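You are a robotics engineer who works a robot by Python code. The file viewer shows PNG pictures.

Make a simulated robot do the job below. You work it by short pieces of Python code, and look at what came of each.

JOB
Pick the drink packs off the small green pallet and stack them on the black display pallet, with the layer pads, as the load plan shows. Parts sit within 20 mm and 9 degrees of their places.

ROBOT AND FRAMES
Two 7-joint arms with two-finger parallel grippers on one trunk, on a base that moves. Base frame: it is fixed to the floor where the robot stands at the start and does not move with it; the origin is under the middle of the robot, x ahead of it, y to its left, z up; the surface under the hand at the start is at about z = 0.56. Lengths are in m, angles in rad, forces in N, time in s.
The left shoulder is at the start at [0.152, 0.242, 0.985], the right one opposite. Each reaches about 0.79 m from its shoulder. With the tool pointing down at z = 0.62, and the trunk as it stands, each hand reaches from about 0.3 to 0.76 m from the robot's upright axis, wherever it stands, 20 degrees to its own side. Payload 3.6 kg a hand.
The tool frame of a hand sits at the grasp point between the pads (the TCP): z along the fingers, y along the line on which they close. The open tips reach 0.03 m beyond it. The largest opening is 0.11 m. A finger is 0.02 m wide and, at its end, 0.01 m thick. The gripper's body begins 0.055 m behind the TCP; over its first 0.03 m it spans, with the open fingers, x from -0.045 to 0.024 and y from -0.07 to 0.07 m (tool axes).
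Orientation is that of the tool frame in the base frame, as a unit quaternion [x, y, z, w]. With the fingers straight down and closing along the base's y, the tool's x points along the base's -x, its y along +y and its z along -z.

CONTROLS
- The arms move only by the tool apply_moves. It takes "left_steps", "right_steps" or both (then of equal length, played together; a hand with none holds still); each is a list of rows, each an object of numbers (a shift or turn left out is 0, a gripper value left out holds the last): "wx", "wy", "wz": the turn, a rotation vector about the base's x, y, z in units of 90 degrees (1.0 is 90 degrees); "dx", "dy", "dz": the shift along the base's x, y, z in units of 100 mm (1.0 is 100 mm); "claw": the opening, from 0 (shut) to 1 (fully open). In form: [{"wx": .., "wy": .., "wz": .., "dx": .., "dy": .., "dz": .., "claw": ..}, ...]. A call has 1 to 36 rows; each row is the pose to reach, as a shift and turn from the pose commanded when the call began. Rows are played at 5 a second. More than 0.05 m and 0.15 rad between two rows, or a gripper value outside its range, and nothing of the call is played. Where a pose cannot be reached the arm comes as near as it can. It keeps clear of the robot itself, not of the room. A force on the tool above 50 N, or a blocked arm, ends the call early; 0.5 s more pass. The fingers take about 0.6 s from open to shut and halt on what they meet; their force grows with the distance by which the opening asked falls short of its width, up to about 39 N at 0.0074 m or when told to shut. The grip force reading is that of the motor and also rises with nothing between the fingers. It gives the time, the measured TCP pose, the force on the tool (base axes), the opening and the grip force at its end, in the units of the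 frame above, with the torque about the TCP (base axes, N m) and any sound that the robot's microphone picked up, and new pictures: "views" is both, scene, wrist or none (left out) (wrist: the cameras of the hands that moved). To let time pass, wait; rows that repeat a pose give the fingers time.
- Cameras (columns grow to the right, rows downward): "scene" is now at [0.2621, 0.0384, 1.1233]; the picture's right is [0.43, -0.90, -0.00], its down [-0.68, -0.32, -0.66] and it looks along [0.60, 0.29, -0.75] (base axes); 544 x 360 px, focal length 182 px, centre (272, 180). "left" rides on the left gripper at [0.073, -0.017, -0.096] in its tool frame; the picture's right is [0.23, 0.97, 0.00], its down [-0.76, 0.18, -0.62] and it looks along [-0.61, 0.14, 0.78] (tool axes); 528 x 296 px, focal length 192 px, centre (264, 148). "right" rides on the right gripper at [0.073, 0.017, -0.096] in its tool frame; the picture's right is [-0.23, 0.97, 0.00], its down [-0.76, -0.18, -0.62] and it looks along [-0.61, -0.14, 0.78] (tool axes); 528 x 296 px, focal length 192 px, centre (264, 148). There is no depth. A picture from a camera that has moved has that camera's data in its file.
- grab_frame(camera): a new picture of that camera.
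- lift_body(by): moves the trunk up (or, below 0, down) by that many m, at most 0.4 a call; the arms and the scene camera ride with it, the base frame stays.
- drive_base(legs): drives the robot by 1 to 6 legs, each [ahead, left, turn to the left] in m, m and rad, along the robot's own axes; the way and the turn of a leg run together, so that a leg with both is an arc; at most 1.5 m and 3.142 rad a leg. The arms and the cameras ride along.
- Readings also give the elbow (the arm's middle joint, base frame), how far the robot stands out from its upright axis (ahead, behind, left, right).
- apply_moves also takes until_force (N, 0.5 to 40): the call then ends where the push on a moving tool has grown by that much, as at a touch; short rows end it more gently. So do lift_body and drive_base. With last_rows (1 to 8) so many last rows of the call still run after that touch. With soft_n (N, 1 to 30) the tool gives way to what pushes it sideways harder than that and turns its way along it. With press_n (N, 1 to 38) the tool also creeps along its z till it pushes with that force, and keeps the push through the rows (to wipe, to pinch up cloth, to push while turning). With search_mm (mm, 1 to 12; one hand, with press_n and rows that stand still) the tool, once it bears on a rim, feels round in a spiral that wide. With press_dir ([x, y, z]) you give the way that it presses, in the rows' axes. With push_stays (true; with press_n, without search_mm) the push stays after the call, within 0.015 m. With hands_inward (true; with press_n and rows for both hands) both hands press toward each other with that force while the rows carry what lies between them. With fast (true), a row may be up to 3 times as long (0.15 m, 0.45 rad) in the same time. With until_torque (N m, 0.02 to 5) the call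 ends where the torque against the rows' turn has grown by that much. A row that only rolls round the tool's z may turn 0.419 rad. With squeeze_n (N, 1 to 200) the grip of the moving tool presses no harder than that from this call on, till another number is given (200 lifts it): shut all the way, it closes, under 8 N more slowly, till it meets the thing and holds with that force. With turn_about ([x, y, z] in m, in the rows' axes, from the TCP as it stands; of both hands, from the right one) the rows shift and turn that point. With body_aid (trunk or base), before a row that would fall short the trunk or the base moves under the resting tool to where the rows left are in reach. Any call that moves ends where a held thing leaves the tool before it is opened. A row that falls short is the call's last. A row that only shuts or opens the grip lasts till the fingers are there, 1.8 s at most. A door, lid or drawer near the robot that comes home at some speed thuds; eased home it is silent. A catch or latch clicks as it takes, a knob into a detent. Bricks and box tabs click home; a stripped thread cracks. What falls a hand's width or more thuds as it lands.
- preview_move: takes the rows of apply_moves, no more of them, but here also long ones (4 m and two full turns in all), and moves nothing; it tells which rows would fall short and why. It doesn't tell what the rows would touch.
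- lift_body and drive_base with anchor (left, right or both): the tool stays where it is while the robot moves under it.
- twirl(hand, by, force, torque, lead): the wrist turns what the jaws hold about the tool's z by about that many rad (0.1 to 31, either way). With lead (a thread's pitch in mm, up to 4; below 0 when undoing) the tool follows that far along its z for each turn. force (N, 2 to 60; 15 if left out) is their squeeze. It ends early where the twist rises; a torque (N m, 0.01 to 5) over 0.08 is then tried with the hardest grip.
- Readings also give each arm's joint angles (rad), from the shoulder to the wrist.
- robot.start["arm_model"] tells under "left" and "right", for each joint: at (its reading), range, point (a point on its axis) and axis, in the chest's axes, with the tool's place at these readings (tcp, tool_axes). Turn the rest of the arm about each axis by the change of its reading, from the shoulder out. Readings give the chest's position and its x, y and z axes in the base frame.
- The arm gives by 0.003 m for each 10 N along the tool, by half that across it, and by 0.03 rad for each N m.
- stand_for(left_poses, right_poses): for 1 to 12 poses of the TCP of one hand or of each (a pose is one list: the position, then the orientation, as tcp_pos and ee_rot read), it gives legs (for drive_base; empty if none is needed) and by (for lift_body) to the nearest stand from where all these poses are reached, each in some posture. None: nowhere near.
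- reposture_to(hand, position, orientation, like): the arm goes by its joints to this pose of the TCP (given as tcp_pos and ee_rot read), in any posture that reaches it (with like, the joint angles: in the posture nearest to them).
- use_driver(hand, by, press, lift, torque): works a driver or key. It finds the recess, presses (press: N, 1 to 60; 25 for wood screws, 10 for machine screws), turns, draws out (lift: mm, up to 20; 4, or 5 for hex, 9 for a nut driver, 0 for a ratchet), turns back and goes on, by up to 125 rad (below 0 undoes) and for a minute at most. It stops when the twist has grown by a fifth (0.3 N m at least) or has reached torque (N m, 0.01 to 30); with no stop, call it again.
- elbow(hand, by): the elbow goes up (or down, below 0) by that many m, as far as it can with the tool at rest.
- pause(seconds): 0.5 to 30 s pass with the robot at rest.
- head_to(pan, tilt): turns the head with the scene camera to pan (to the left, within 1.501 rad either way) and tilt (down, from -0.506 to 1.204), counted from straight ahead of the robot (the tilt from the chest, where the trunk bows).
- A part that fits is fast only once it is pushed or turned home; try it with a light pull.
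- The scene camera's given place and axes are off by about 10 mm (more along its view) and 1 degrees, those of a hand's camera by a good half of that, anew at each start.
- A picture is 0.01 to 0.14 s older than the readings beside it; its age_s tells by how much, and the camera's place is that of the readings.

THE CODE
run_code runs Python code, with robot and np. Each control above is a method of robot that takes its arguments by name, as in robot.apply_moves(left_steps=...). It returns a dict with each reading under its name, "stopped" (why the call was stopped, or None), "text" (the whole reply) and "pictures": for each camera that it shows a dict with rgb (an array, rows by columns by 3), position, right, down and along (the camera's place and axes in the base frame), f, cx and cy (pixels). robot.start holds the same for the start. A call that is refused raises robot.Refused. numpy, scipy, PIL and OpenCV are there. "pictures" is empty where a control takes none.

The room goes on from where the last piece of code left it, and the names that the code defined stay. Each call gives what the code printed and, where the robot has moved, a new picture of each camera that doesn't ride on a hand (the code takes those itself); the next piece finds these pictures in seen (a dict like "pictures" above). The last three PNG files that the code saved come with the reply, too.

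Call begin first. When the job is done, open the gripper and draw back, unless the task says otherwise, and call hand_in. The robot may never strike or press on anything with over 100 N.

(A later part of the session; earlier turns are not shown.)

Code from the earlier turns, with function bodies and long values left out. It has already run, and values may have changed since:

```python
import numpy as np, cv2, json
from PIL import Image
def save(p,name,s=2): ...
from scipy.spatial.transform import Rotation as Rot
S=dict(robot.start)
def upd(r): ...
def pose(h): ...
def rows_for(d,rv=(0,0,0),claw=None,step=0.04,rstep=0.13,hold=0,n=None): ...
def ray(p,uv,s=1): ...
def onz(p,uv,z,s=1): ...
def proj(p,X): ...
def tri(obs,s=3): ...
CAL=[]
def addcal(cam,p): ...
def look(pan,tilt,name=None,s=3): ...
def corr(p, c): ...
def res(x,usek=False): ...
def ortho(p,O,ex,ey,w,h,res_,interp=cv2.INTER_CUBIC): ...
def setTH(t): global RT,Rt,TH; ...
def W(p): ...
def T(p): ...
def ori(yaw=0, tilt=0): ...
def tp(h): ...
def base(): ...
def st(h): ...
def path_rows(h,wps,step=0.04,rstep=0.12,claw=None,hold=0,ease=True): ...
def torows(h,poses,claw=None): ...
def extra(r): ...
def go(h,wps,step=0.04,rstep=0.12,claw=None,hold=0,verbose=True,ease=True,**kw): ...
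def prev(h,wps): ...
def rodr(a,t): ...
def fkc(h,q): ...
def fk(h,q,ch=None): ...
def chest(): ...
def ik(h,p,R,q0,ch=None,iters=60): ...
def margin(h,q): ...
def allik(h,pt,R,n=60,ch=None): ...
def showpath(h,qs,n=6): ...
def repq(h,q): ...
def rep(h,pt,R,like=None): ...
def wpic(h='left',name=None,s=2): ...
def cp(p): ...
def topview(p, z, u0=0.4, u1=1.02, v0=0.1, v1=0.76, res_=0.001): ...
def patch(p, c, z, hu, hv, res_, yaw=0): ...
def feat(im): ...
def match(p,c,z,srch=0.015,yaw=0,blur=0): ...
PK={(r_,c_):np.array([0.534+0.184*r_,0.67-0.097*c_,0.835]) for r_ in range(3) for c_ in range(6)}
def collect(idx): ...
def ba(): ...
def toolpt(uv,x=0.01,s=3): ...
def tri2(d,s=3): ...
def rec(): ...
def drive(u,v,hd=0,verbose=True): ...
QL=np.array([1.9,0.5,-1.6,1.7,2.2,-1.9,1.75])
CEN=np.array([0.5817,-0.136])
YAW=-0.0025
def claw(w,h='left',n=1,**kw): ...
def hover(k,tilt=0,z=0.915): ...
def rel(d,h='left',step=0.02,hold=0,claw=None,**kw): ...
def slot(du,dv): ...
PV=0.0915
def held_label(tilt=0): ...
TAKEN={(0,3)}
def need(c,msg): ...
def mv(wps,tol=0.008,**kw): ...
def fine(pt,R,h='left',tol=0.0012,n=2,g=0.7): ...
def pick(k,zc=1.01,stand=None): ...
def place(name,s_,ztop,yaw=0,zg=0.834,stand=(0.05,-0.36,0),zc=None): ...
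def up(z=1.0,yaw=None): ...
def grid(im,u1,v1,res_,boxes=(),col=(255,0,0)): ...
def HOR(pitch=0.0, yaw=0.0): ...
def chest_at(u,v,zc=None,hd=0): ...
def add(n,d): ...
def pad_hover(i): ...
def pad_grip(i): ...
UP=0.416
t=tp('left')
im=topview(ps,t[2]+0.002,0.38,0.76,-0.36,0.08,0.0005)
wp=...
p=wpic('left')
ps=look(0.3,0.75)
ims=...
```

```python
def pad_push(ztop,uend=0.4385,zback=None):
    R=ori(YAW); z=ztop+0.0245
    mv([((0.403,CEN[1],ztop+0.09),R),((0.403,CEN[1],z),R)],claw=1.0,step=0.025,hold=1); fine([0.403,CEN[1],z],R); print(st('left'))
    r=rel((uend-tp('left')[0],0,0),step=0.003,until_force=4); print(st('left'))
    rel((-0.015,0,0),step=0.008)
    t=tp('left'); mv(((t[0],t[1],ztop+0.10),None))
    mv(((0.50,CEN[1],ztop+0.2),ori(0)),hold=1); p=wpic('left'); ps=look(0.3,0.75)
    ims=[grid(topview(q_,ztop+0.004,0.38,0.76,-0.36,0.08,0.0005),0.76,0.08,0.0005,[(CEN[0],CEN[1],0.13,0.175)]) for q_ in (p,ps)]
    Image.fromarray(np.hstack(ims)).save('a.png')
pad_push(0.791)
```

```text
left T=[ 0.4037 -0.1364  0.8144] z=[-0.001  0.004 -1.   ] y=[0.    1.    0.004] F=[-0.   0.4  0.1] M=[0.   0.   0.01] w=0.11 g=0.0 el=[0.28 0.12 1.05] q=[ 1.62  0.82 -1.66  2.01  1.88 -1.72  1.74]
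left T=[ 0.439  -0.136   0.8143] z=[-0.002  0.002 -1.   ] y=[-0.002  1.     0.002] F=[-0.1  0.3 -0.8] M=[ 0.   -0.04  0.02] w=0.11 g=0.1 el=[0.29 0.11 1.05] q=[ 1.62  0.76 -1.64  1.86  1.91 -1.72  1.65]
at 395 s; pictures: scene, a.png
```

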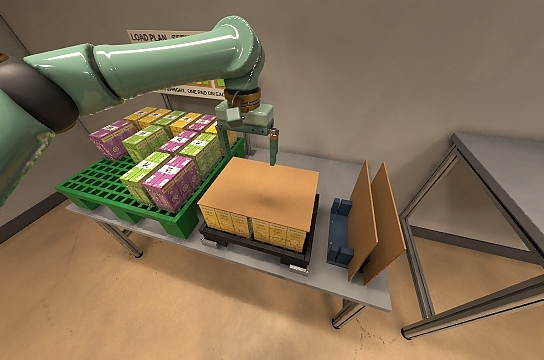

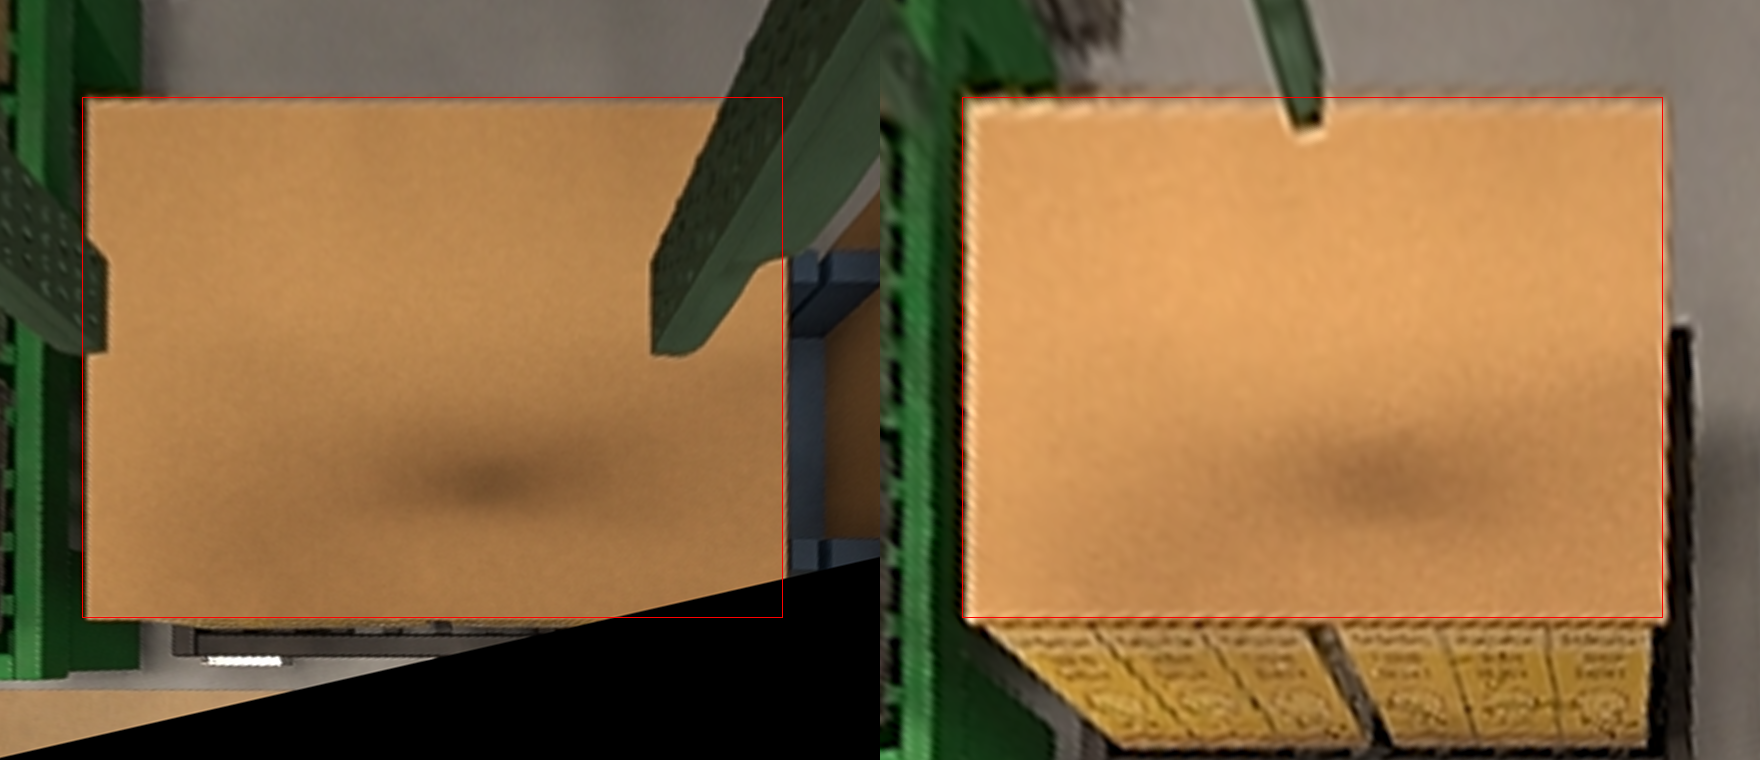

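```python
def trunk(z):
    by=z-S['chest position'][2]
    if abs(by)<0.01: return
    r=upd(robot.lift_body(by=float(by))); e=[l for l in extra(r) if 'joints allow' not in l]
    if e or r['stopped']: print('trunk',e,r['stopped'])
    need(not r['stopped'] and abs(S['chest position'][2]-z)<0.02,'trunk')
def grasp(k):
    c=PK[k]; R=ori(YAW)
    mv([((c[0]-0.01,c[1],max(0.95,min(tp('left')[2],0.98))),R),((c[0]-0.01,c[1],0.915),R)],claw=0.088/0.11,hold=1)
    p=wpic('left'); m,sc=match(p,c,c[2],srch=0.012)
    print('pick',k,'score %.2f'%sc,'diff',None if m is None else (m-c)[:2],'q',np.round(S['left_joint angles'],2))
    need(m is not None and sc>0.5 and np.linalg.norm((m-c)[:2])<0.004,'label not where expected')
    c=(c+m)/2
    mv(((c[0],c[1],0.872),R),step=0.02,hold=1); fine([c[0],c[1],0.872],R)
    r=rel((0,0,0.834-tp('left')[2]),step=0.006,until_force=6); need(not r['stopped'],'touch on the way down')
    claw(0,n=2); need(0.072<S['left_gripper_width']<0.078,'grip width')
    zg=tp('left')[2]
    rel((0,0,0.025),step=0.008,hold=2); need(-19<S['left_force'][2]<-13.5,'weight')
    TAKEN.add(k)
    t=tp('left'); mv(((t[0],t[1],1.0),None),step=0.025)
    print('   held',held_label(),'zg %.4f'%zg,'F',S['left_force'],'w',S['left_gripper_width'])
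    return zg
def fetch(k,zch,zcarry):
    c=PK[k]; far=k[0]==2
    stand=(0.13,c[1]-0.14,-0.7) if far else (min(0.12,c[0]-0.50),c[1]-0.19,0)
    r=drive(*stand,verbose=False); need(not r['stopped'],'drive')
    z=tp('left')[2]; dz=S['chest position'][2]-1.10
    mv(((min(c[0],0.72 if far else 0.64),c[1],max(z,0.98+dz)),ori(YAW)))
    trunk(1.10)
    zg=grasp(k)
    t=tp('left')
    if far:
        mv(((0.70,t[1],1.0),ori(YAW)),step=0.03)
    elif t[0]>0.66: mv(((0.64,t[1],1.0),ori(YAW)),step=0.03)
    trunk(zch)
    t=tp('left'); mv(((t[0],t[1],zcarry),None),step=0.025)
    if far:
        b=base(); Rz=Rot.from_rotvec([0,0,b[2]])
        mv((np.r_[b[:2],0]+Rz.apply([0.52,0.25,zcarry]),ori(b[2])),step=0.03,rstep=0.1) if False else None
    need(-19<S['left_force'][2]<-13.5,'weight')
    return zg
Z2=0.926
up(1.0); 
zg=fetch((0,5),1.20,1.10); print(st('left'))
p=place('2a',slot(0.092,-0.089),Z2,yaw=-np.pi/2,zg=zg,stand=(0.12,-0.42,0)); save(p,'a.png'); print(st('left'))
```

```text
pick (0, 5) score 0.38 diff [0.002  0.0016] q [ 1.89  0.77 -1.65  1.94  2.2  -1.85  1.75]
Traceback (most recent call last):
  File "code51", line 45, in <module>
    zg=fetch((0,5),1.20,1.10); print(st('left'))
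  File "code51", line 31, in fetch
    zg=grasp(k)
  File "code51", line 13, in grasp
    need(m is not None and sc>0.5 and np.linalg.norm((m-c)[:2])<0.004,'label not where expected')
    ~~~~^^^^^^^^^^^^^^^^^^^^^^^^^^^^^^^^^^^^^^^^^^^^^^^^^^^^^^^^^^^^^^^^^^^^^^^^^^^^^^^^^^^^^^^^^
  File "code35", line 5, in need
    if not c: raise RuntimeError(msg+' | '+st('left'))
              ^^^^^^^^^^^^^^^^^^^^^^^^^^^^^^^^^^^^^^^^
RuntimeError: label not where expected | left T=[0.5183 0.1864 0.914 ] z=[ 0.003  0.004 -1.   ] y=[0.008 1.    0.004] F=[ 0.3 -0.4 -0.5] M=[0.04 0.   0.02] w=0.088 g=0.0 el=[0.38 0.44 1.12] q=[ 1.89  0.77 -1.65  1.94  2.2  -1.85  1.75]
at 400 s; pictures: scene
```

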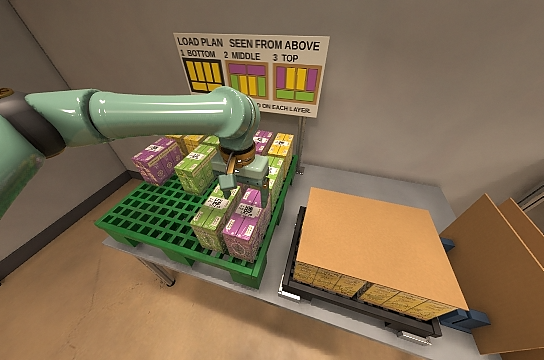

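```python
def feat(im):
    g=np.log(im.min(axis=2).astype(np.float32)+25); return g-cv2.GaussianBlur(g,(0,0),16)
COL={(0,0):'Y',(0,1):'Y',(0,2):'Y',(0,3):'Y',(0,4):'G',(0,5):'P',(1,0):'P',(1,1):'Y',(1,2):'G',(1,3):'Y',(1,4):'P',(1,5):'G',(2,0):'Y',(2,1):'Y',(2,2):'G',(2,3):'Y',(2,4):'P',(2,5):'Y'}
src={'Y':(21,(0,2)),'G':(20,(0,4)),'P':(18,(1,0))}
src['G']=(16,(0,4))
TP={}; shows=[]
for cname,(i,k) in src.items():
    im=patch(CAL[i],PK[k],0.831,0.041,0.049,0.0005); shows.append(im)
    TP[cname]=feat(im)[30:-30,30:-30]; print(TP[cname].shape)
def match(p,c,z,srch=0.015,yaw=0,blur=0,col=None):
    im=cv2.GaussianBlur(feat(patch(p,c,z,0.026+srch,0.034+srch,0.0005,yaw)),(0,0),1.5); best=(None,0)
    for cname in (TP if col is None else [col]):
        t=cv2.GaussianBlur(TP[cname],(0,0),1.5+blur)
        m=cv2.matchTemplate(im,t,cv2.TM_CCOEFF_NORMED); _,sc,_,(x,y)=cv2.minMaxLoc(m)
        if not(0<x<m.shape[1]-1 and 0<y<m.shape[0]-1): continue
        dx=0.5*(m[y,x-1]-m[y,x+1])/(m[y,x-1]-2*m[y,x]+m[y,x+1]); dy=0.5*(m[y-1,x]-m[y+1,x])/(m[y-1,x]-2*m[y,x]+m[y+1,x])
        du=srch-(y+dy)*0.0005; dv=srch-(x+dx)*0.0005
        if sc>best[1]: best=(np.array([c[0]+du*np.cos(yaw)-dv*np.sin(yaw),c[1]+du*np.sin(yaw)+dv*np.cos(yaw),z]),sc)
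    return best
p=CAL[-1]
for k in [(0,5),(0,4),(1,5)]:
    m,sc=match(p,PK[k],0.831); print(k,None if m is None else m-PK[k],sc)
shows.append(patch(p,PK[0,5],0.831,0.041,0.049,0.0005))
save(np.hstack(shows),'a.png',2); save(p,'b.png')
```

```text
(104, 136)
(104, 136)
(104, 136)
(0, 5) [0.0011 0.0018 0.    ] 0.927762508392334
(0, 4) [0.0008 0.002  0.    ] 0.6145175099372864
(1, 5) [-0.0139  0.0005  0.    ] 0.3885757625102997
at 400 s; pictures: a.png, b.png
```

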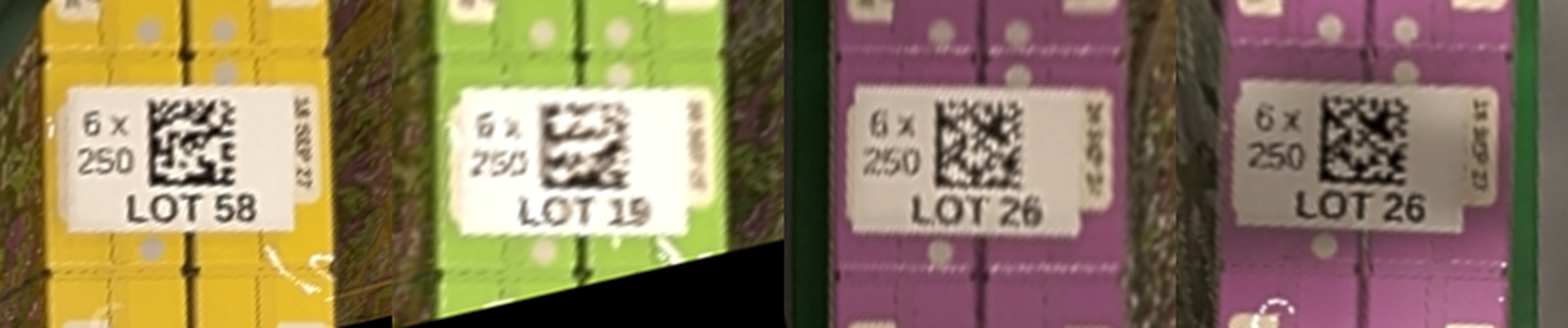

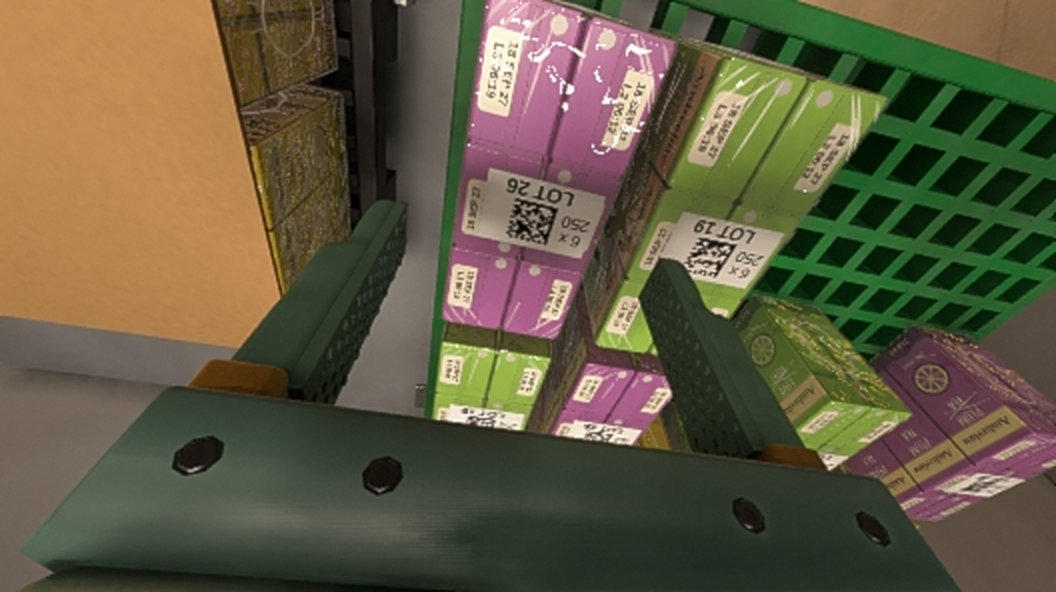

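```python
up(1.0)
zg=fetch((0,5),1.20,1.10); print(st('left'))
p=place('2a',slot(0.092,-0.089),Z2,yaw=-np.pi/2,zg=zg,stand=(0.12,-0.42,0)); save(p,'a.png'); print(st('left'))
```

```text
pick (0, 5) score 0.93 diff [0.0019 0.0028] q [ 1.9   0.79 -1.67  1.94  2.2  -1.84  1.73]
   held (array([0.0014, 0.0011]), 0.81) zg 0.8322 F [0.2, -0.2, -17.0] w 0.0752
left T=[0.5296 0.1908 1.0998] z=[-0.    -0.002 -1.   ] y=[ 0.004  1.    -0.002] F=[ -1.1  -0.7 -16.2] M=[ 0.02 -0.09 -0.02] w=0.0752 g=39.0 el=[0.34 0.41 1.29] q=[ 2.1   0.68 -1.81  1.68  2.47 -1.87  1.56]
place 2a held (array([-0.0008,  0.0011]), 0.79) contact z 0.9270 (exp 0.9272) F [0.7, -0.3, -11.5] at [-0.0005 -0.0011]
   stands at [ 0.6728 -0.2236  0.926 ] score 0.84 off [-0.0007  0.0016]
left T=[ 0.6745 -0.2046  1.0277] z=[ 0.004  0.001 -1.   ] y=[ 1.    -0.007  0.004] F=[ 0.7 -0.5 -0.2] M=[-0.03  0.01  0.  ] w=0.0901 g=0.0 el=[ 0.46 -0.02  1.19] q=[ 1.64  0.66 -1.4   1.48  2.21 -2.09 -0.05]
at 432 s; pictures: scene, a.png
```

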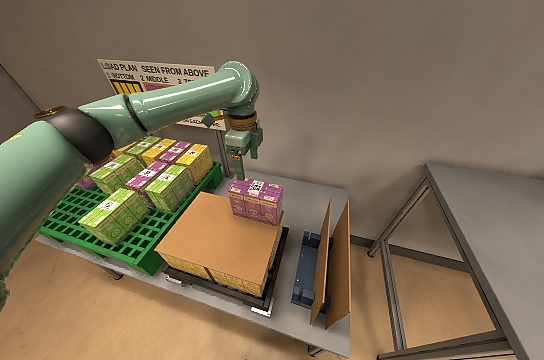

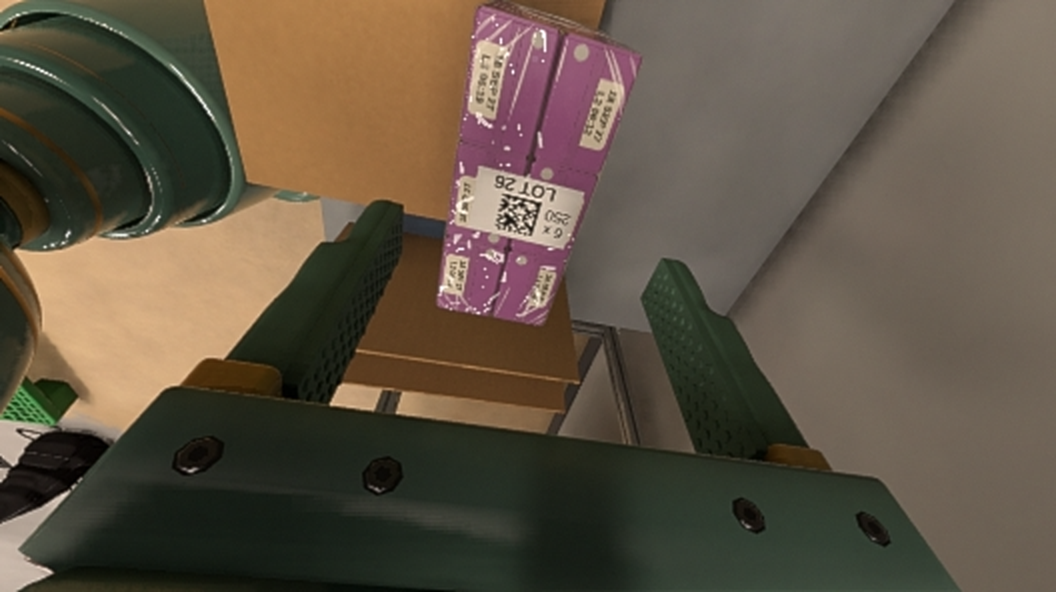

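```python
def home(z):
    b=base(); mv([((tp('left')[0],tp('left')[1],z),None),((b[0]+0.52,b[1]+0.2,z),ori(0))])
home(1.10); zg=fetch((1,4),1.20,1.10)
p=place('2b',slot(0.092,0.0895),Z2,yaw=-np.pi/2,zg=zg,stand=(0.12,-0.24,0)); save(p,'a.png')
home(1.10); zg=fetch((0,4),1.20,1.10)
p=place('2c',slot(-0.045,-1.5*PV),Z2,zg=zg,stand=(0.03,-0.44,0)); save(p,'b.png')
```

```text
pick (1, 4) score 0.91 diff [-0.0002  0.0021] q [ 2.    0.61 -1.83  1.52  2.26 -1.72  1.41]
   held (array([-0.0003,  0.0002]), 0.82) zg 0.8340 F [0.7, -0.3, -14.6] w 0.0748
place 2b held (array([ 0.0026, -0.001 ]), 0.75) contact z 0.9285 (exp 0.9290) F [-0.4, 0.1, -13.8] at [-0.0005 -0.001 ]
   stands at [ 0.674  -0.0454  0.926 ] score 0.80 off [0.     0.0013]
pick (0, 4) score 0.80 diff [0.0012 0.0014] q [ 2.09  0.76 -1.9   1.93  2.21 -1.65  1.62]
   held (array([ 0.0006, -0.0002]), 0.74) zg 0.8320 F [-0.5, -0.8, -16.0] w 0.0746
place 2c held (array([-0.0009,  0.0022]), 0.74) contact z 0.9272 (exp 0.9270) F [-0.8, 0.2, -11.0] at [ 0.0017 -0.0012]
   stands at [ 0.5345 -0.2743  0.926 ] score 0.78 off [-0.0018 -0.0011]
at 511 s; pictures: scene, a.png, b.png
```

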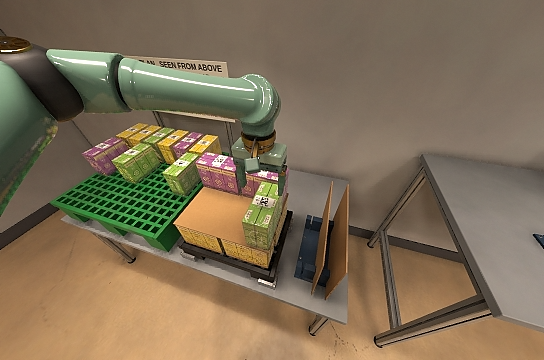

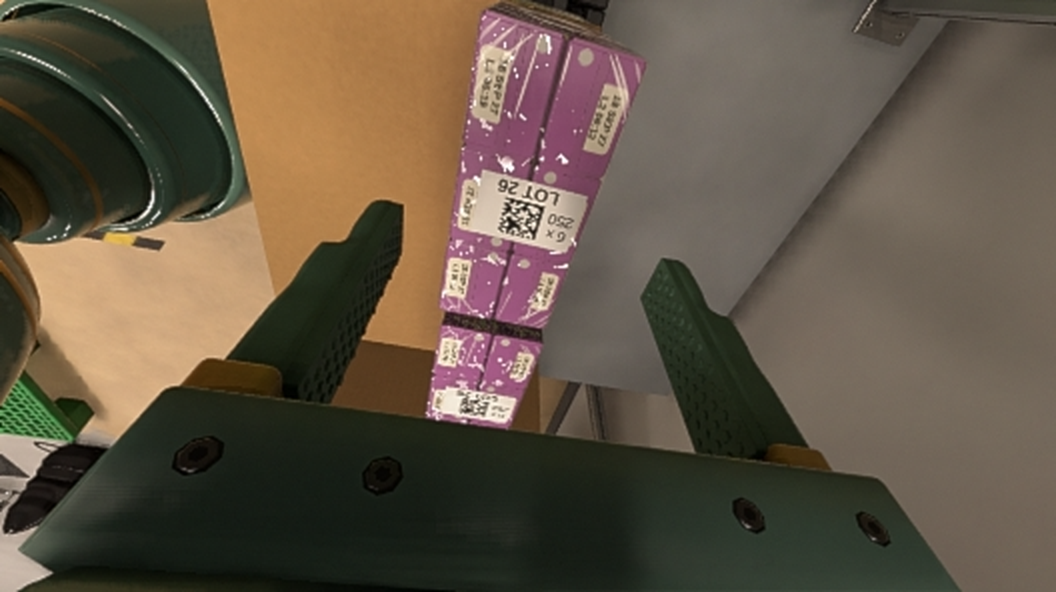

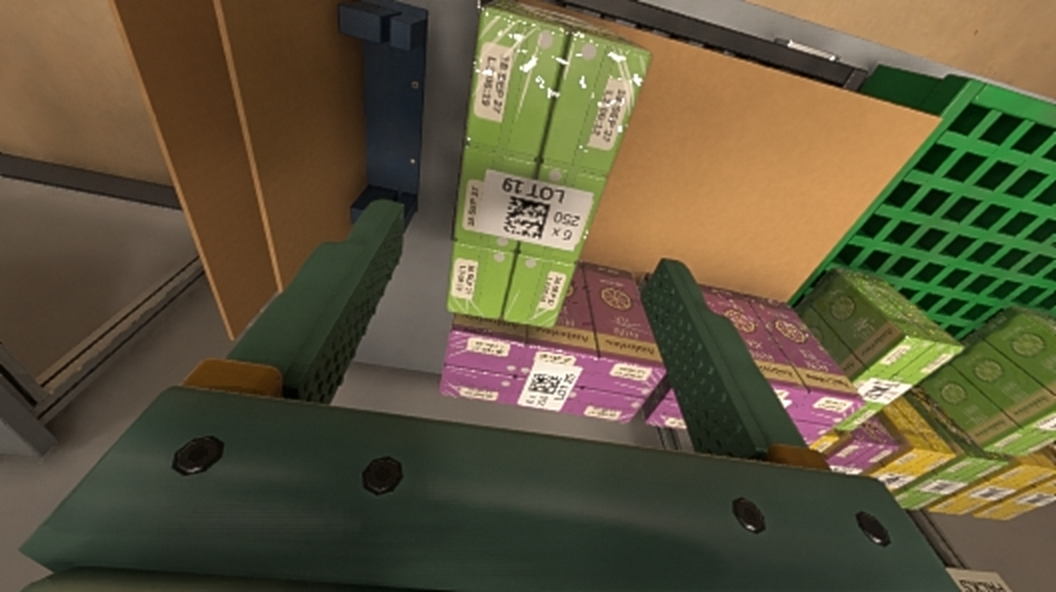

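```python
home(1.10); zg=fetch((2,3),1.20,1.10); print(st('left'),base(),S['stands out'])
look(0.9,0.7,'a.png')
```

```text
pick (2, 3) score 0.90 diff [-0.0014  0.0007] q [ 1.28  1.19 -0.74  1.18  2.08 -2.26  1.37]
   held (array([-0.0013, -0.0021]), 0.8) zg 0.8330 F [-0.4, 0.0, -17.1] w 0.075
left T=[0.6989 0.3803 1.1025] z=[-0.001 -0.006 -1.   ] y=[ 0.     1.    -0.006] F=[ -0.1  -0.2 -15.6] M=[-0.01 -0.03  0.01] w=0.075 g=39.1 el=[0.54 0.62 1.26] q=[ 0.35  1.75 -0.03  1.97  2.5  -2.06  1.76] [ 0.1256  0.2379 -0.676 ] [0.419, 0.287, 0.618, 0.635]
at 540 s; pictures: scene, a.png
```

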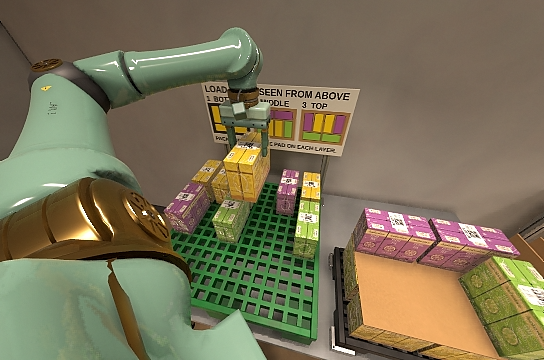

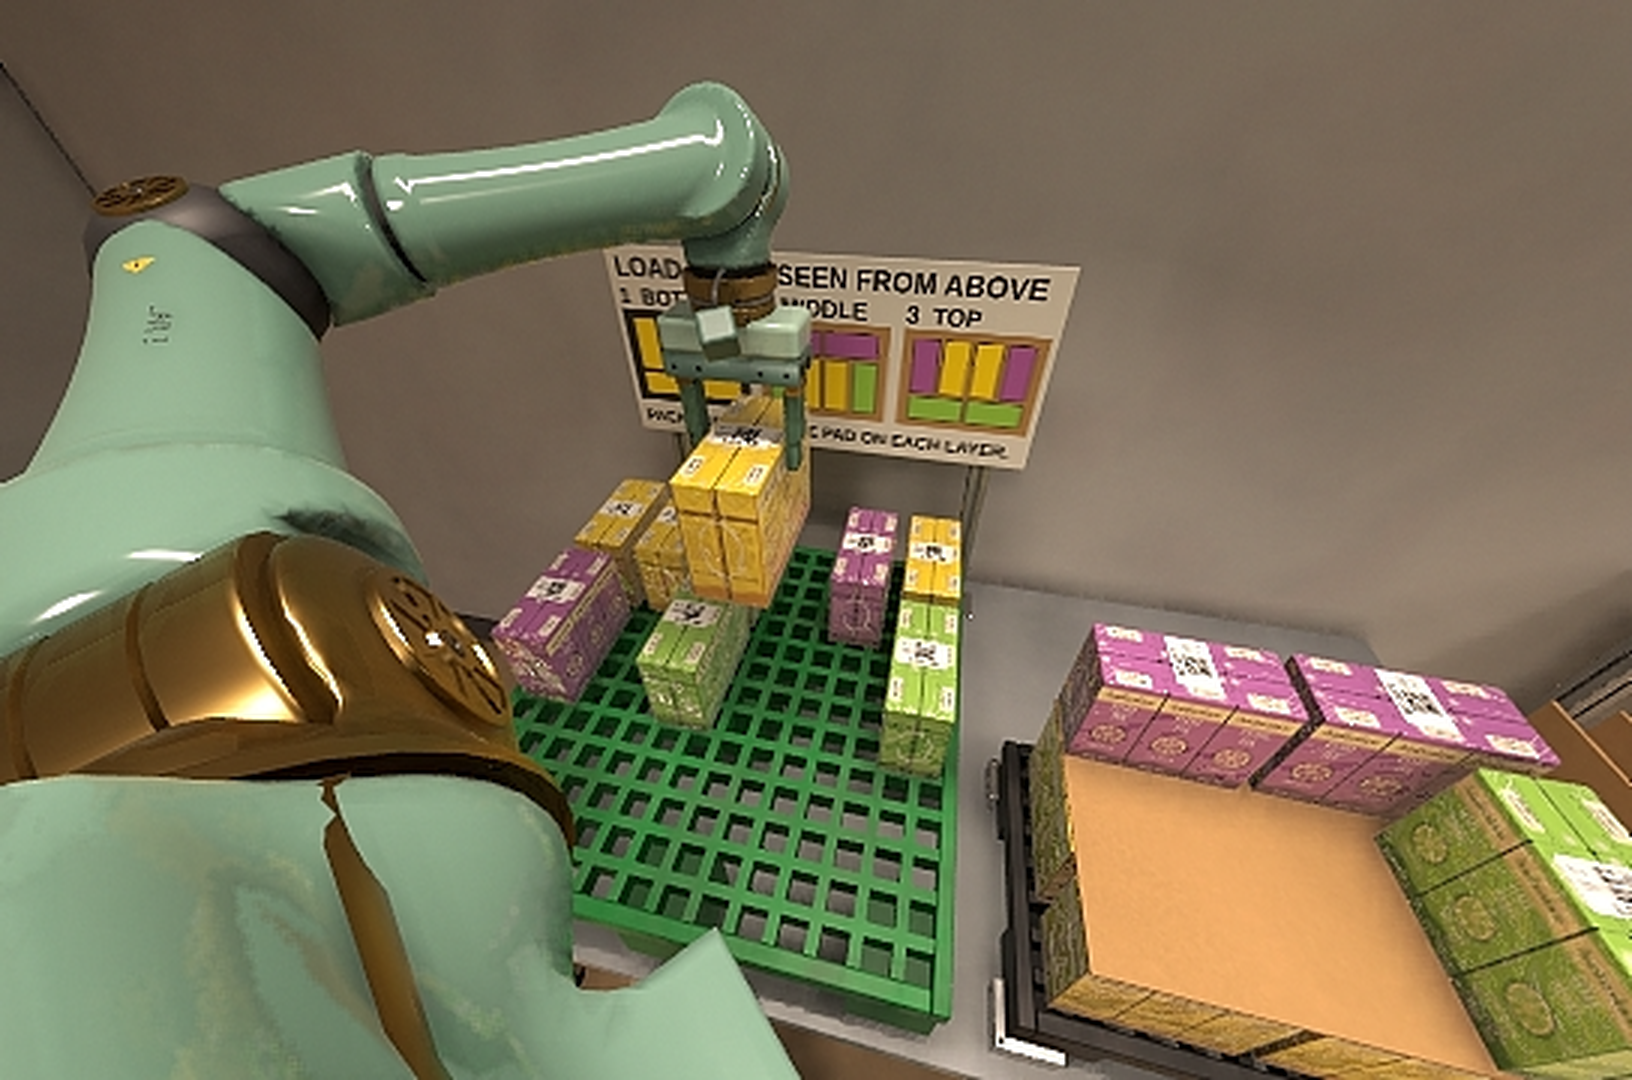

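```python
r=upd(robot.elbow(hand='left',by=-0.10)); print(extra(r),st('left'))
```

```text
['left hand out of reach, approached as far as the arm can: row 1'] left T=[0.6989 0.3806 1.1027] z=[-0.001 -0.006 -1.   ] y=[ 0.     1.    -0.006] F=[ -0.1   0.  -16.2] M=[-0.01 -0.02  0.03] w=0.075 g=38.9 el=[0.55 0.61 1.22] q=[ 0.26  1.61  0.17  1.97  2.56 -2.3   1.94]
at 541 s; pictures: scene
```

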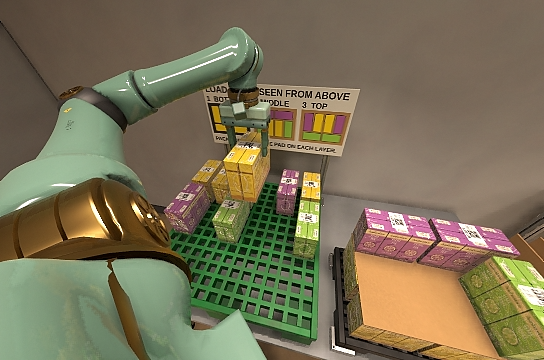

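```python
drive(0.03,0.2,0); print(st('left'))
b=base(); q0=np.array(S['left_joint angles'])
def sim(q,wps,n=12):
    p,R,_=fk('left',q); R=Rot.from_matrix(R)
    for pt,R1 in wps:
        p1=W(pt); rv=(R1*R.inv()).as_rotvec()
        for t in np.linspace(0,1,n+1)[1:]:
            q,ok=ik('left',p+(p1-p)*t,Rot.from_rotvec(rv*t)*R,q)
        print(np.round(pt,2),q.round(2),ok); p,R=p1,R1
    return q
sim(q0,[((b[0]+0.45,b[1]+0.58,1.02),ori(0.5)),((b[0]+0.55,b[1]+0.45,1.02),ori(0.2)),((b[0]+0.52,b[1]+0.2,1.02),ori(0))])
sim(q0,[((b[0]+0.52,b[1]+0.2,1.10),ori(0))])
```

```text
drive [0.0298 0.2044 0.002 ] None []
left T=[0.3915 0.6734 1.1032] z=[ 0.003 -0.004 -1.   ] y=[-0.629  0.777 -0.004] F=[ -0.1  -0.3 -15.3] M=[ 0.03 -0.02  0.01] w=0.075 g=39.3 el=[0.12 0.76 1.22] q=[ 0.26  1.61  0.17  1.97  2.56 -2.3   1.94]
[0.48 0.78 1.02] [-0.62  1.93  0.47  1.32  2.38 -1.59  0.89] True
[0.58 0.65 1.02] [-0.91  2.31  0.65  1.22  2.52 -1.48  0.76] True
[0.55 0.4  1.02] [-1.02  2.55  1.01  1.63  2.34 -1.49  1.32] False
[0.55 0.4  1.1 ] [-0.89  2.55  1.07  1.58  2.53 -1.68  1.35] False
at 545 s; pictures: scene
```

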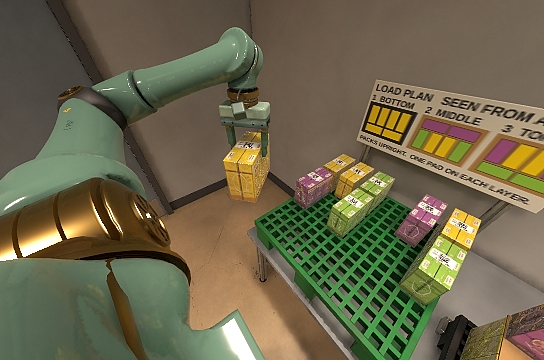

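```python
def tiltpath(q0,q1):
    tl=[];zs=[]
    for t in np.linspace(0,1,15):
        p,R,_=fk('left',q0+(q1-q0)*t); tl.append(np.degrees(np.arccos(-R[2,2]))); zs.append(p[2])
    return round(max(tl),1),round(min(zs),3)
for pt,yaw in [(tp('left'),0.68),((b[0]+0.43,b[1]+0.42,1.10),0.4),((b[0]+0.52,b[1]+0.2,1.10),0.0),((b[0]+0.48,b[1]+0.35,1.10),0.2)]:
    for seed in ([1.2,1.3,-0.9,1.9,2.5,-2.2,1.9],[1.9,0.9,-1.6,1.8,2.4,-2,1.7]):
        q,ok=ik('left',W(pt),ori(yaw),seed); print(np.round(pt,2),q.round(2),ok,tiltpath(q0,q))
```

```text
code58:5: RuntimeWarning: invalid value encountered in arccos
  p,R,_=fk('left',q0+(q1-q0)*t); tl.append(np.degrees(np.arccos(-R[2,2]))); zs.append(p[2])
[0.39 0.67 1.1 ] [ 1.32  1.56 -0.86  1.96  2.59 -2.39  2.  ] True (np.float64(0.4), np.float64(1.102))
[0.39 0.67 1.1 ] [ 2.13  1.56 -1.68  1.96  2.58 -2.37  1.98] True (np.float64(0.9), np.float64(1.1))
[0.46 0.62 1.1 ] [ 1.43  1.26 -0.93  1.83  2.61 -2.56  1.97] True (np.float64(4.7), np.float64(1.083))
[0.46 0.62 1.1 ] [ 2.03  1.31 -1.65  1.83  2.49 -2.21  1.71] True (np.float64(7.1), np.float64(1.076))
[0.55 0.4  1.1 ] [ 1.57  0.59 -1.06  1.58  2.58 -2.68  2.07] True (np.float64(16.5), np.float64(1.037))
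[0.55 0.4  1.1 ] [ 1.93  0.66 -1.59  1.59  2.45 -2.07  1.63] True (np.float64(21.6), np.float64(1.04))
[0.51 0.55 1.1 ] [ 1.5   1.   -0.98  1.72  2.62 -2.65  1.98] True (np.float64(9.0), np.float64(1.065))
[0.51 0.55 1.1 ] [ 1.96  1.07 -1.62  1.72  2.46 -2.15  1.61] True (np.float64(12.6), np.float64(1.059))
at 545 s; pictures: none, as the robot has not moved
```

```python
t=tp('left').copy()
q,ok=ik('left',W(t+[0.03,-0.02,0]),ori(0.6),[1.7,1.4,-1.25,1.9,2.58,-2.37,1.98]); print(q,tiltpath(q0,q))
rep('left',t+[0.03,-0.02,0],ori(0.6),like=q)
print(held_label())
mv(((b[0]+0.52,b[1]+0.2,1.10),ori(0)),step=0.03,rstep=0.1); print(st('left'),held_label())
```

```text
[ 1.7013  1.4454 -1.2482  1.9057  2.574  -2.3828  1.9721] (np.float64(2.8), np.float64(1.093))
[] None left T=[0.42   0.6522 1.1015] z=[-0.004 -0.    -1.   ] y=[-0.567  0.824  0.002] F=[ -5.4   0.1 -18.1] M=[-0.02  0.22 -0.02] w=0.075 g=39.6 el=[0.16 0.75 1.2 ] q=[-1.19  1.69  1.67  1.91  2.62 -2.39  1.98]
(array([0.0001, 0.0013]), 0.84)
left T=[0.5508 0.4063 1.1021] z=[-0.001 -0.004 -1.   ] y=[-0.002  1.    -0.004] F=[ -0.6  -0.3 -16.1] M=[ 0.02 -0.03  0.03] w=0.075 g=38.7 el=[0.34 0.61 1.29] q=[-0.97  2.5   1.25  1.58  2.52 -1.85  1.46] (array([0.0003, 0.0001]), 0.83)
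at 551 s; pictures: scene
```

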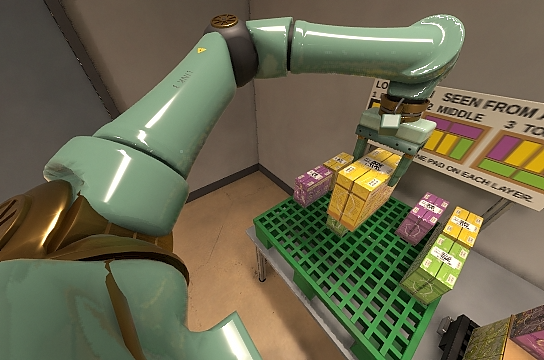

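```python
drive(0.02,-0.46,0); s_=slot(-0.045,-0.5*PV)
prev('left',[((s_[0],s_[1],1.10),ori(YAW)),((s_[0],s_[1],0.915),ori(YAW)),((s_[0]-0.02,s_[1],1.05),ori(YAW))])
print(st('left'),held_label())
```

```text
drive [ 0.0202 -0.4623  0.002 ] None []
every row is in reach
left T=[ 0.5403 -0.2588  1.1006] z=[ 0.002 -0.002 -1.   ] y=[ 0.     1.    -0.002] F=[  0.1   0.4 -16.3] M=[ 0.02 -0.04  0.03] w=0.075 g=39.7 el=[ 0.33 -0.05  1.3 ] q=[-0.97  2.5   1.25  1.59  2.52 -1.85  1.46] (array([ 0.001 , -0.0001]), 0.83)
at 556 s; pictures: scene
```

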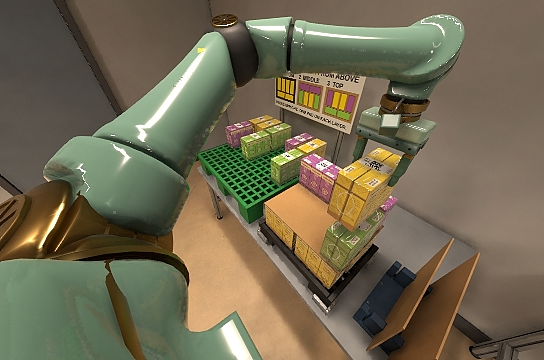

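```python
p=place('2d',s_,Z2,zg=zg,stand=None); save(p,'a.png'); print(st('left'))
b=base(); mv([((tp('left')[0],tp('left')[1],1.16),None),((b[0]+0.50,b[1]+0.25,1.18),ori(0))]); print(st('left'))
q0=np.array(S['left_joint angles']); q,ok=ik('left',W((b[0]+0.52,b[1]+0.2,1.15)),ori(0),QL); print(q,ok)
showpath('left',[q0,q],8)
```

```text
place 2d held (array([ 0.0002, -0.0006]), 0.79) contact z 0.9266 (exp 0.9280) F [0.6, -0.4, -12.4] at [0.0002 0.0003]
   stands at [ 0.5347 -0.1828  0.926 ] score 0.85 off [-0.0019 -0.0011]
left T=[ 0.5173 -0.183   1.0249] z=[ 0.     0.002 -1.   ] y=[0.002 1.    0.002] F=[0.6 0.5 0. ] M=[-0.02  0.02  0.  ] w=0.0898 g=0.1 el=[ 0.3  -0.02  1.3 ] q=[-0.87  2.36  0.86  1.74  2.34 -1.46  1.18]
left T=[ 0.52   -0.2098  1.1798] z=[ 0.  0. -1.] y=[0.002 1.    0.   ] F=[ 0.3 -0.1 -0.5] M=[-0.02  0.03 -0.06] w=0.0898 g=0.1 el=[ 0.29 -0.04  1.35] q=[-0.68  2.46  1.03  1.56  2.74 -1.91  1.34]
[ 2.0745  0.6234 -1.6372  1.4992  2.6055 -2.1572  1.6407] True
[-0.34  2.23  0.7   1.55  2.72 -1.94  1.37] tcp [ 0.49 -0.07  1.22] z [ 0.1   0.01 -0.99] el [0.2  0.02 1.36] wr [ 0.47 -0.07  1.41]
[ 0.01  2.    0.37  1.54  2.71 -1.97  1.41] tcp [0.44 0.04 1.21] z [ 0.16 -0.08 -0.98] el [0.13 0.06 1.32] wr [0.41 0.05 1.4 ]
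[ 0.35  1.77  0.03  1.54  2.69 -2.    1.45] tcp [0.41 0.07 1.15] z [ 0.18 -0.26 -0.95] el [0.1  0.09 1.26] wr [0.38 0.12 1.33]
[ 0.7   1.54 -0.3   1.53  2.67 -2.04  1.49] tcp [0.43 0.05 1.09] z [ 0.15 -0.44 -0.89] el [0.12 0.09 1.19] wr [0.4  0.13 1.26]
[ 1.04  1.31 -0.64  1.52  2.66 -2.07  1.53] tcp [ 0.47 -0.03  1.06] z [ 0.06 -0.55 -0.84] el [0.18 0.08 1.15] wr [0.46 0.08 1.22]
[ 1.39  1.08 -0.97  1.51  2.64 -2.1   1.56] tcp [ 0.51 -0.12  1.07] z [-0.05 -0.52 -0.85] el [0.25 0.05 1.15] wr [ 0.52 -0.03  1.23]
[ 1.73  0.85 -1.3   1.51  2.62 -2.13  1.6 ] tcp [ 0.53 -0.21  1.1 ] z [-0.1  -0.32 -0.94] el [ 0.31 -0.    1.2 ] wr [ 0.55 -0.15  1.28]
[ 2.07  0.62 -1.64  1.5   2.61 -2.16  1.64] tcp [ 0.54 -0.26  1.15] z [-0.  0. -1.] el [ 0.34 -0.06  1.28] wr [ 0.54 -0.26  1.34]
at 571 s; pictures: scene, a.png
```

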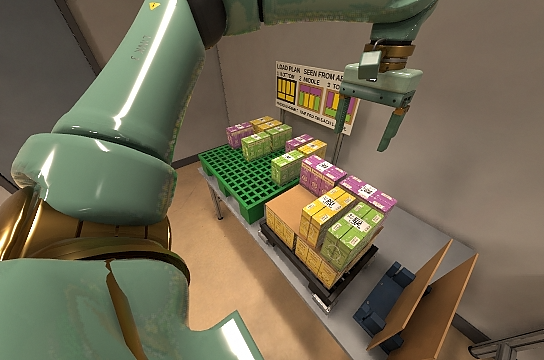

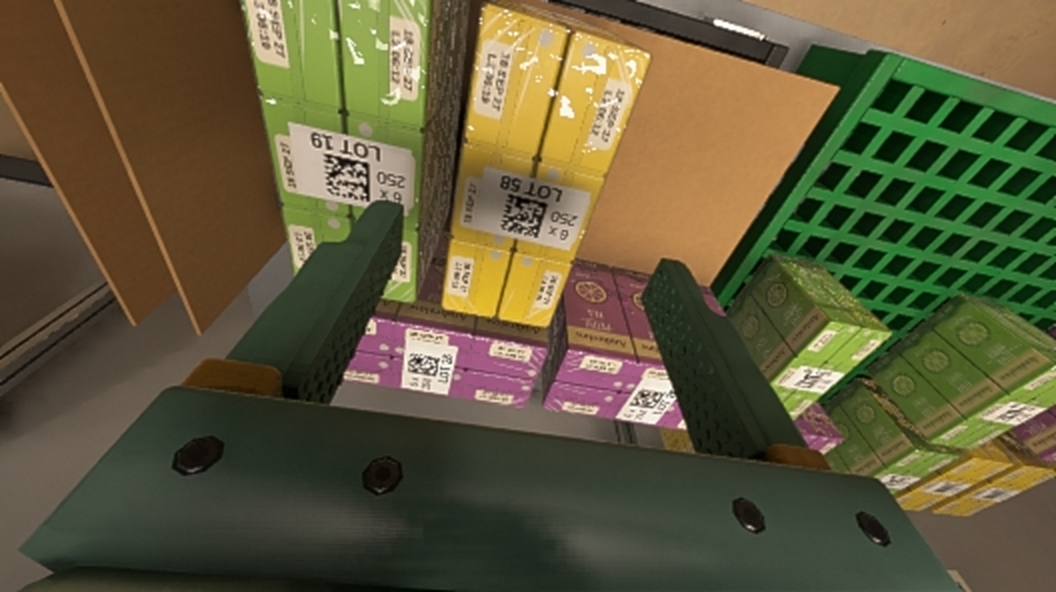

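```python
drive(-0.22,-0.3,0); b=base()
P=(b[0]+0.52,b[1]+0.2,1.15); q,ok=ik('left',W(P),ori(0),QL)
rep('left',P,ori(0),like=q)
```

```text
drive [-0.2255 -0.2981 -0.003 ] None []
[] None left T=[ 0.2939 -0.0974  1.1502] z=[-0.001 -0.006 -1.   ] y=[-0.002  1.    -0.006] F=[-0.6  0.  -0.3] M=[ 0.02 -0.02  0.01] w=0.0898 g=0.1 el=[0.1  0.11 1.28] q=[ 2.06  0.65 -1.61  1.55  2.6  -2.17  1.68]
at 579 s; pictures: scene
```

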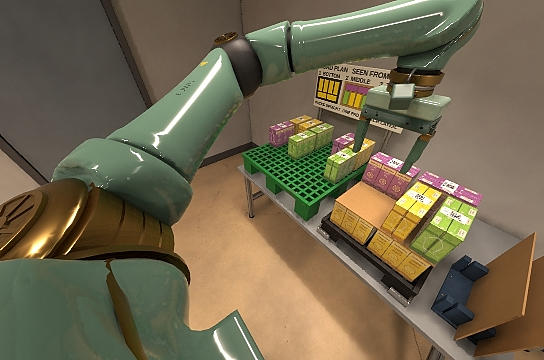

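```python
def fetch(k,zch,zcarry):
    c=PK[k]; far=k[0]==2
    stand=(0.13,c[1]-0.10,-0.6) if far else (min(0.12,c[0]-0.50),c[1]-0.19,0)
    r=drive(*stand,verbose=False); need(not r['stopped'],'drive')
    z=tp('left')[2]; dz=S['chest position'][2]-1.10
    mv(((min(c[0],0.80 if far else 0.64),c[1],max(z,0.98+dz)),ori(YAW)))
    trunk(1.10)
    need(S['left_joint angles'][0]>1.0,'posture')
    zg=grasp(k)
    t=tp('left')
    if far:
        b=base(); r=drive(b[0]-0.15,b[1],0,verbose=False); need(not r['stopped'],'drive')
        b=base(); mv(((b[0]+0.52,b[1]+0.30,1.0),ori(YAW)),step=0.03,rstep=0.1)
    elif t[0]>0.66: mv(((0.64,t[1],1.0),ori(YAW)),step=0.03)
    trunk(zch)
    t=tp('left'); mv(((t[0],t[1],zcarry),None),step=0.025)
    need(-19<S['left_force'][2]<-13.5,'weight'); print('   carry q',np.round(S['left_joint angles'],2))
    return zg
home(1.10); zg=fetch((2,5),1.20,1.10)
p=place('2e',slot(-0.045,0.5*PV),Z2,zg=zg,stand=(0.03,-0.30,0)); save(p,'a.png')
```

```text
pick (2, 5) score 0.93 diff [-0.0012  0.0029] q [ 1.75  1.04 -1.45  1.19  2.17 -1.99  1.38]
   held (array([0.0007, 0.0002]), 0.83) zg 0.8334 F [0.4, 0.3, -16.1] w 0.075
   carry q [ 1.98  0.85 -1.67  1.57  2.45 -2.07  1.4 ]
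place 2e held (array([-0.0005, -0.0005]), 0.88) contact z 0.9286 (exp 0.9284) F [0.5, 0.4, -12.5] at [ 0.0014 -0.0021]
   stands at [ 0.5339 -0.0919  0.926 ] score 0.89 off [-0.0029 -0.0018]
at 624 s; pictures: scene, a.png
```

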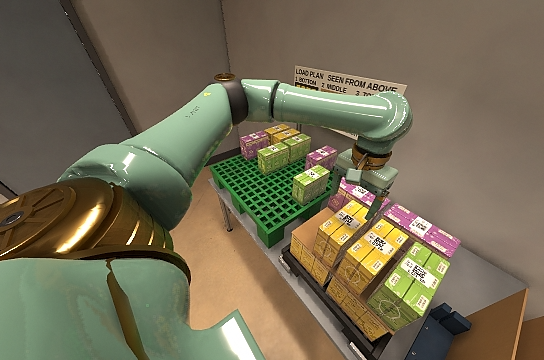

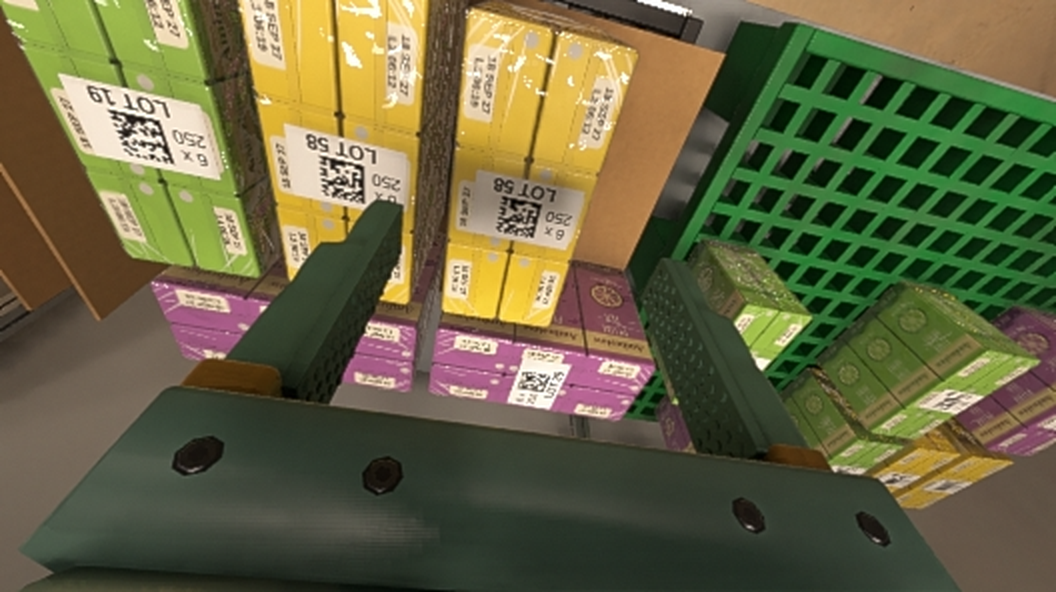

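```python
home(1.10); zg=fetch((1,5),1.20,1.10)
p=place('2f',slot(-0.045,1.5*PV-0.001),Z2,zg=zg,stand=(0.03,-0.22,0))
up(1.12); mv(((0.50,CEN[1],1.13),ori(0)),claw=1.0,hold=1); p=wpic('left'); ps=look(0.15,0.7,'b.png')
def planboxes(layer):
    sg=-1 if layer==2 else 1
    return [(CEN[0]+sg*0.042,CEN[1]+dv,0.083,0.038) for dv in (-0.132,-0.044,0.044,0.132)]+[(CEN[0]-sg*0.088,CEN[1]+dv,0.038,0.083) for dv in(-0.088,0.088)]
Image.fromarray(grid(topview(p,Z2,0.40,0.76,-0.36,0.08,0.0005),0.76,0.08,0.0005,planboxes(2))).save('a.png')
```

```text
pick (1, 5) score 0.74 diff [0.0006 0.0031] q [ 1.96  0.6  -1.79  1.5   2.25 -1.75  1.42]
   held (array([0.0018, 0.0007]), 0.71) zg 0.8345 F [0.3, 1.2, -15.9] w 0.0749
   carry q [ 2.11  0.64 -1.85  1.6   2.47 -1.85  1.49]
place 2f held (array([0.0024, 0.0005]), 0.75) contact z 0.9268 (exp 0.9295) F [-0.7, -0.7, -11.9] at [-0.0005 -0.0005]
   stands at [0.5377 0.0003 0.926 ] score 0.79 off [ 0.0007 -0.0001]
at 662 s; pictures: scene, b.png, a.png
```

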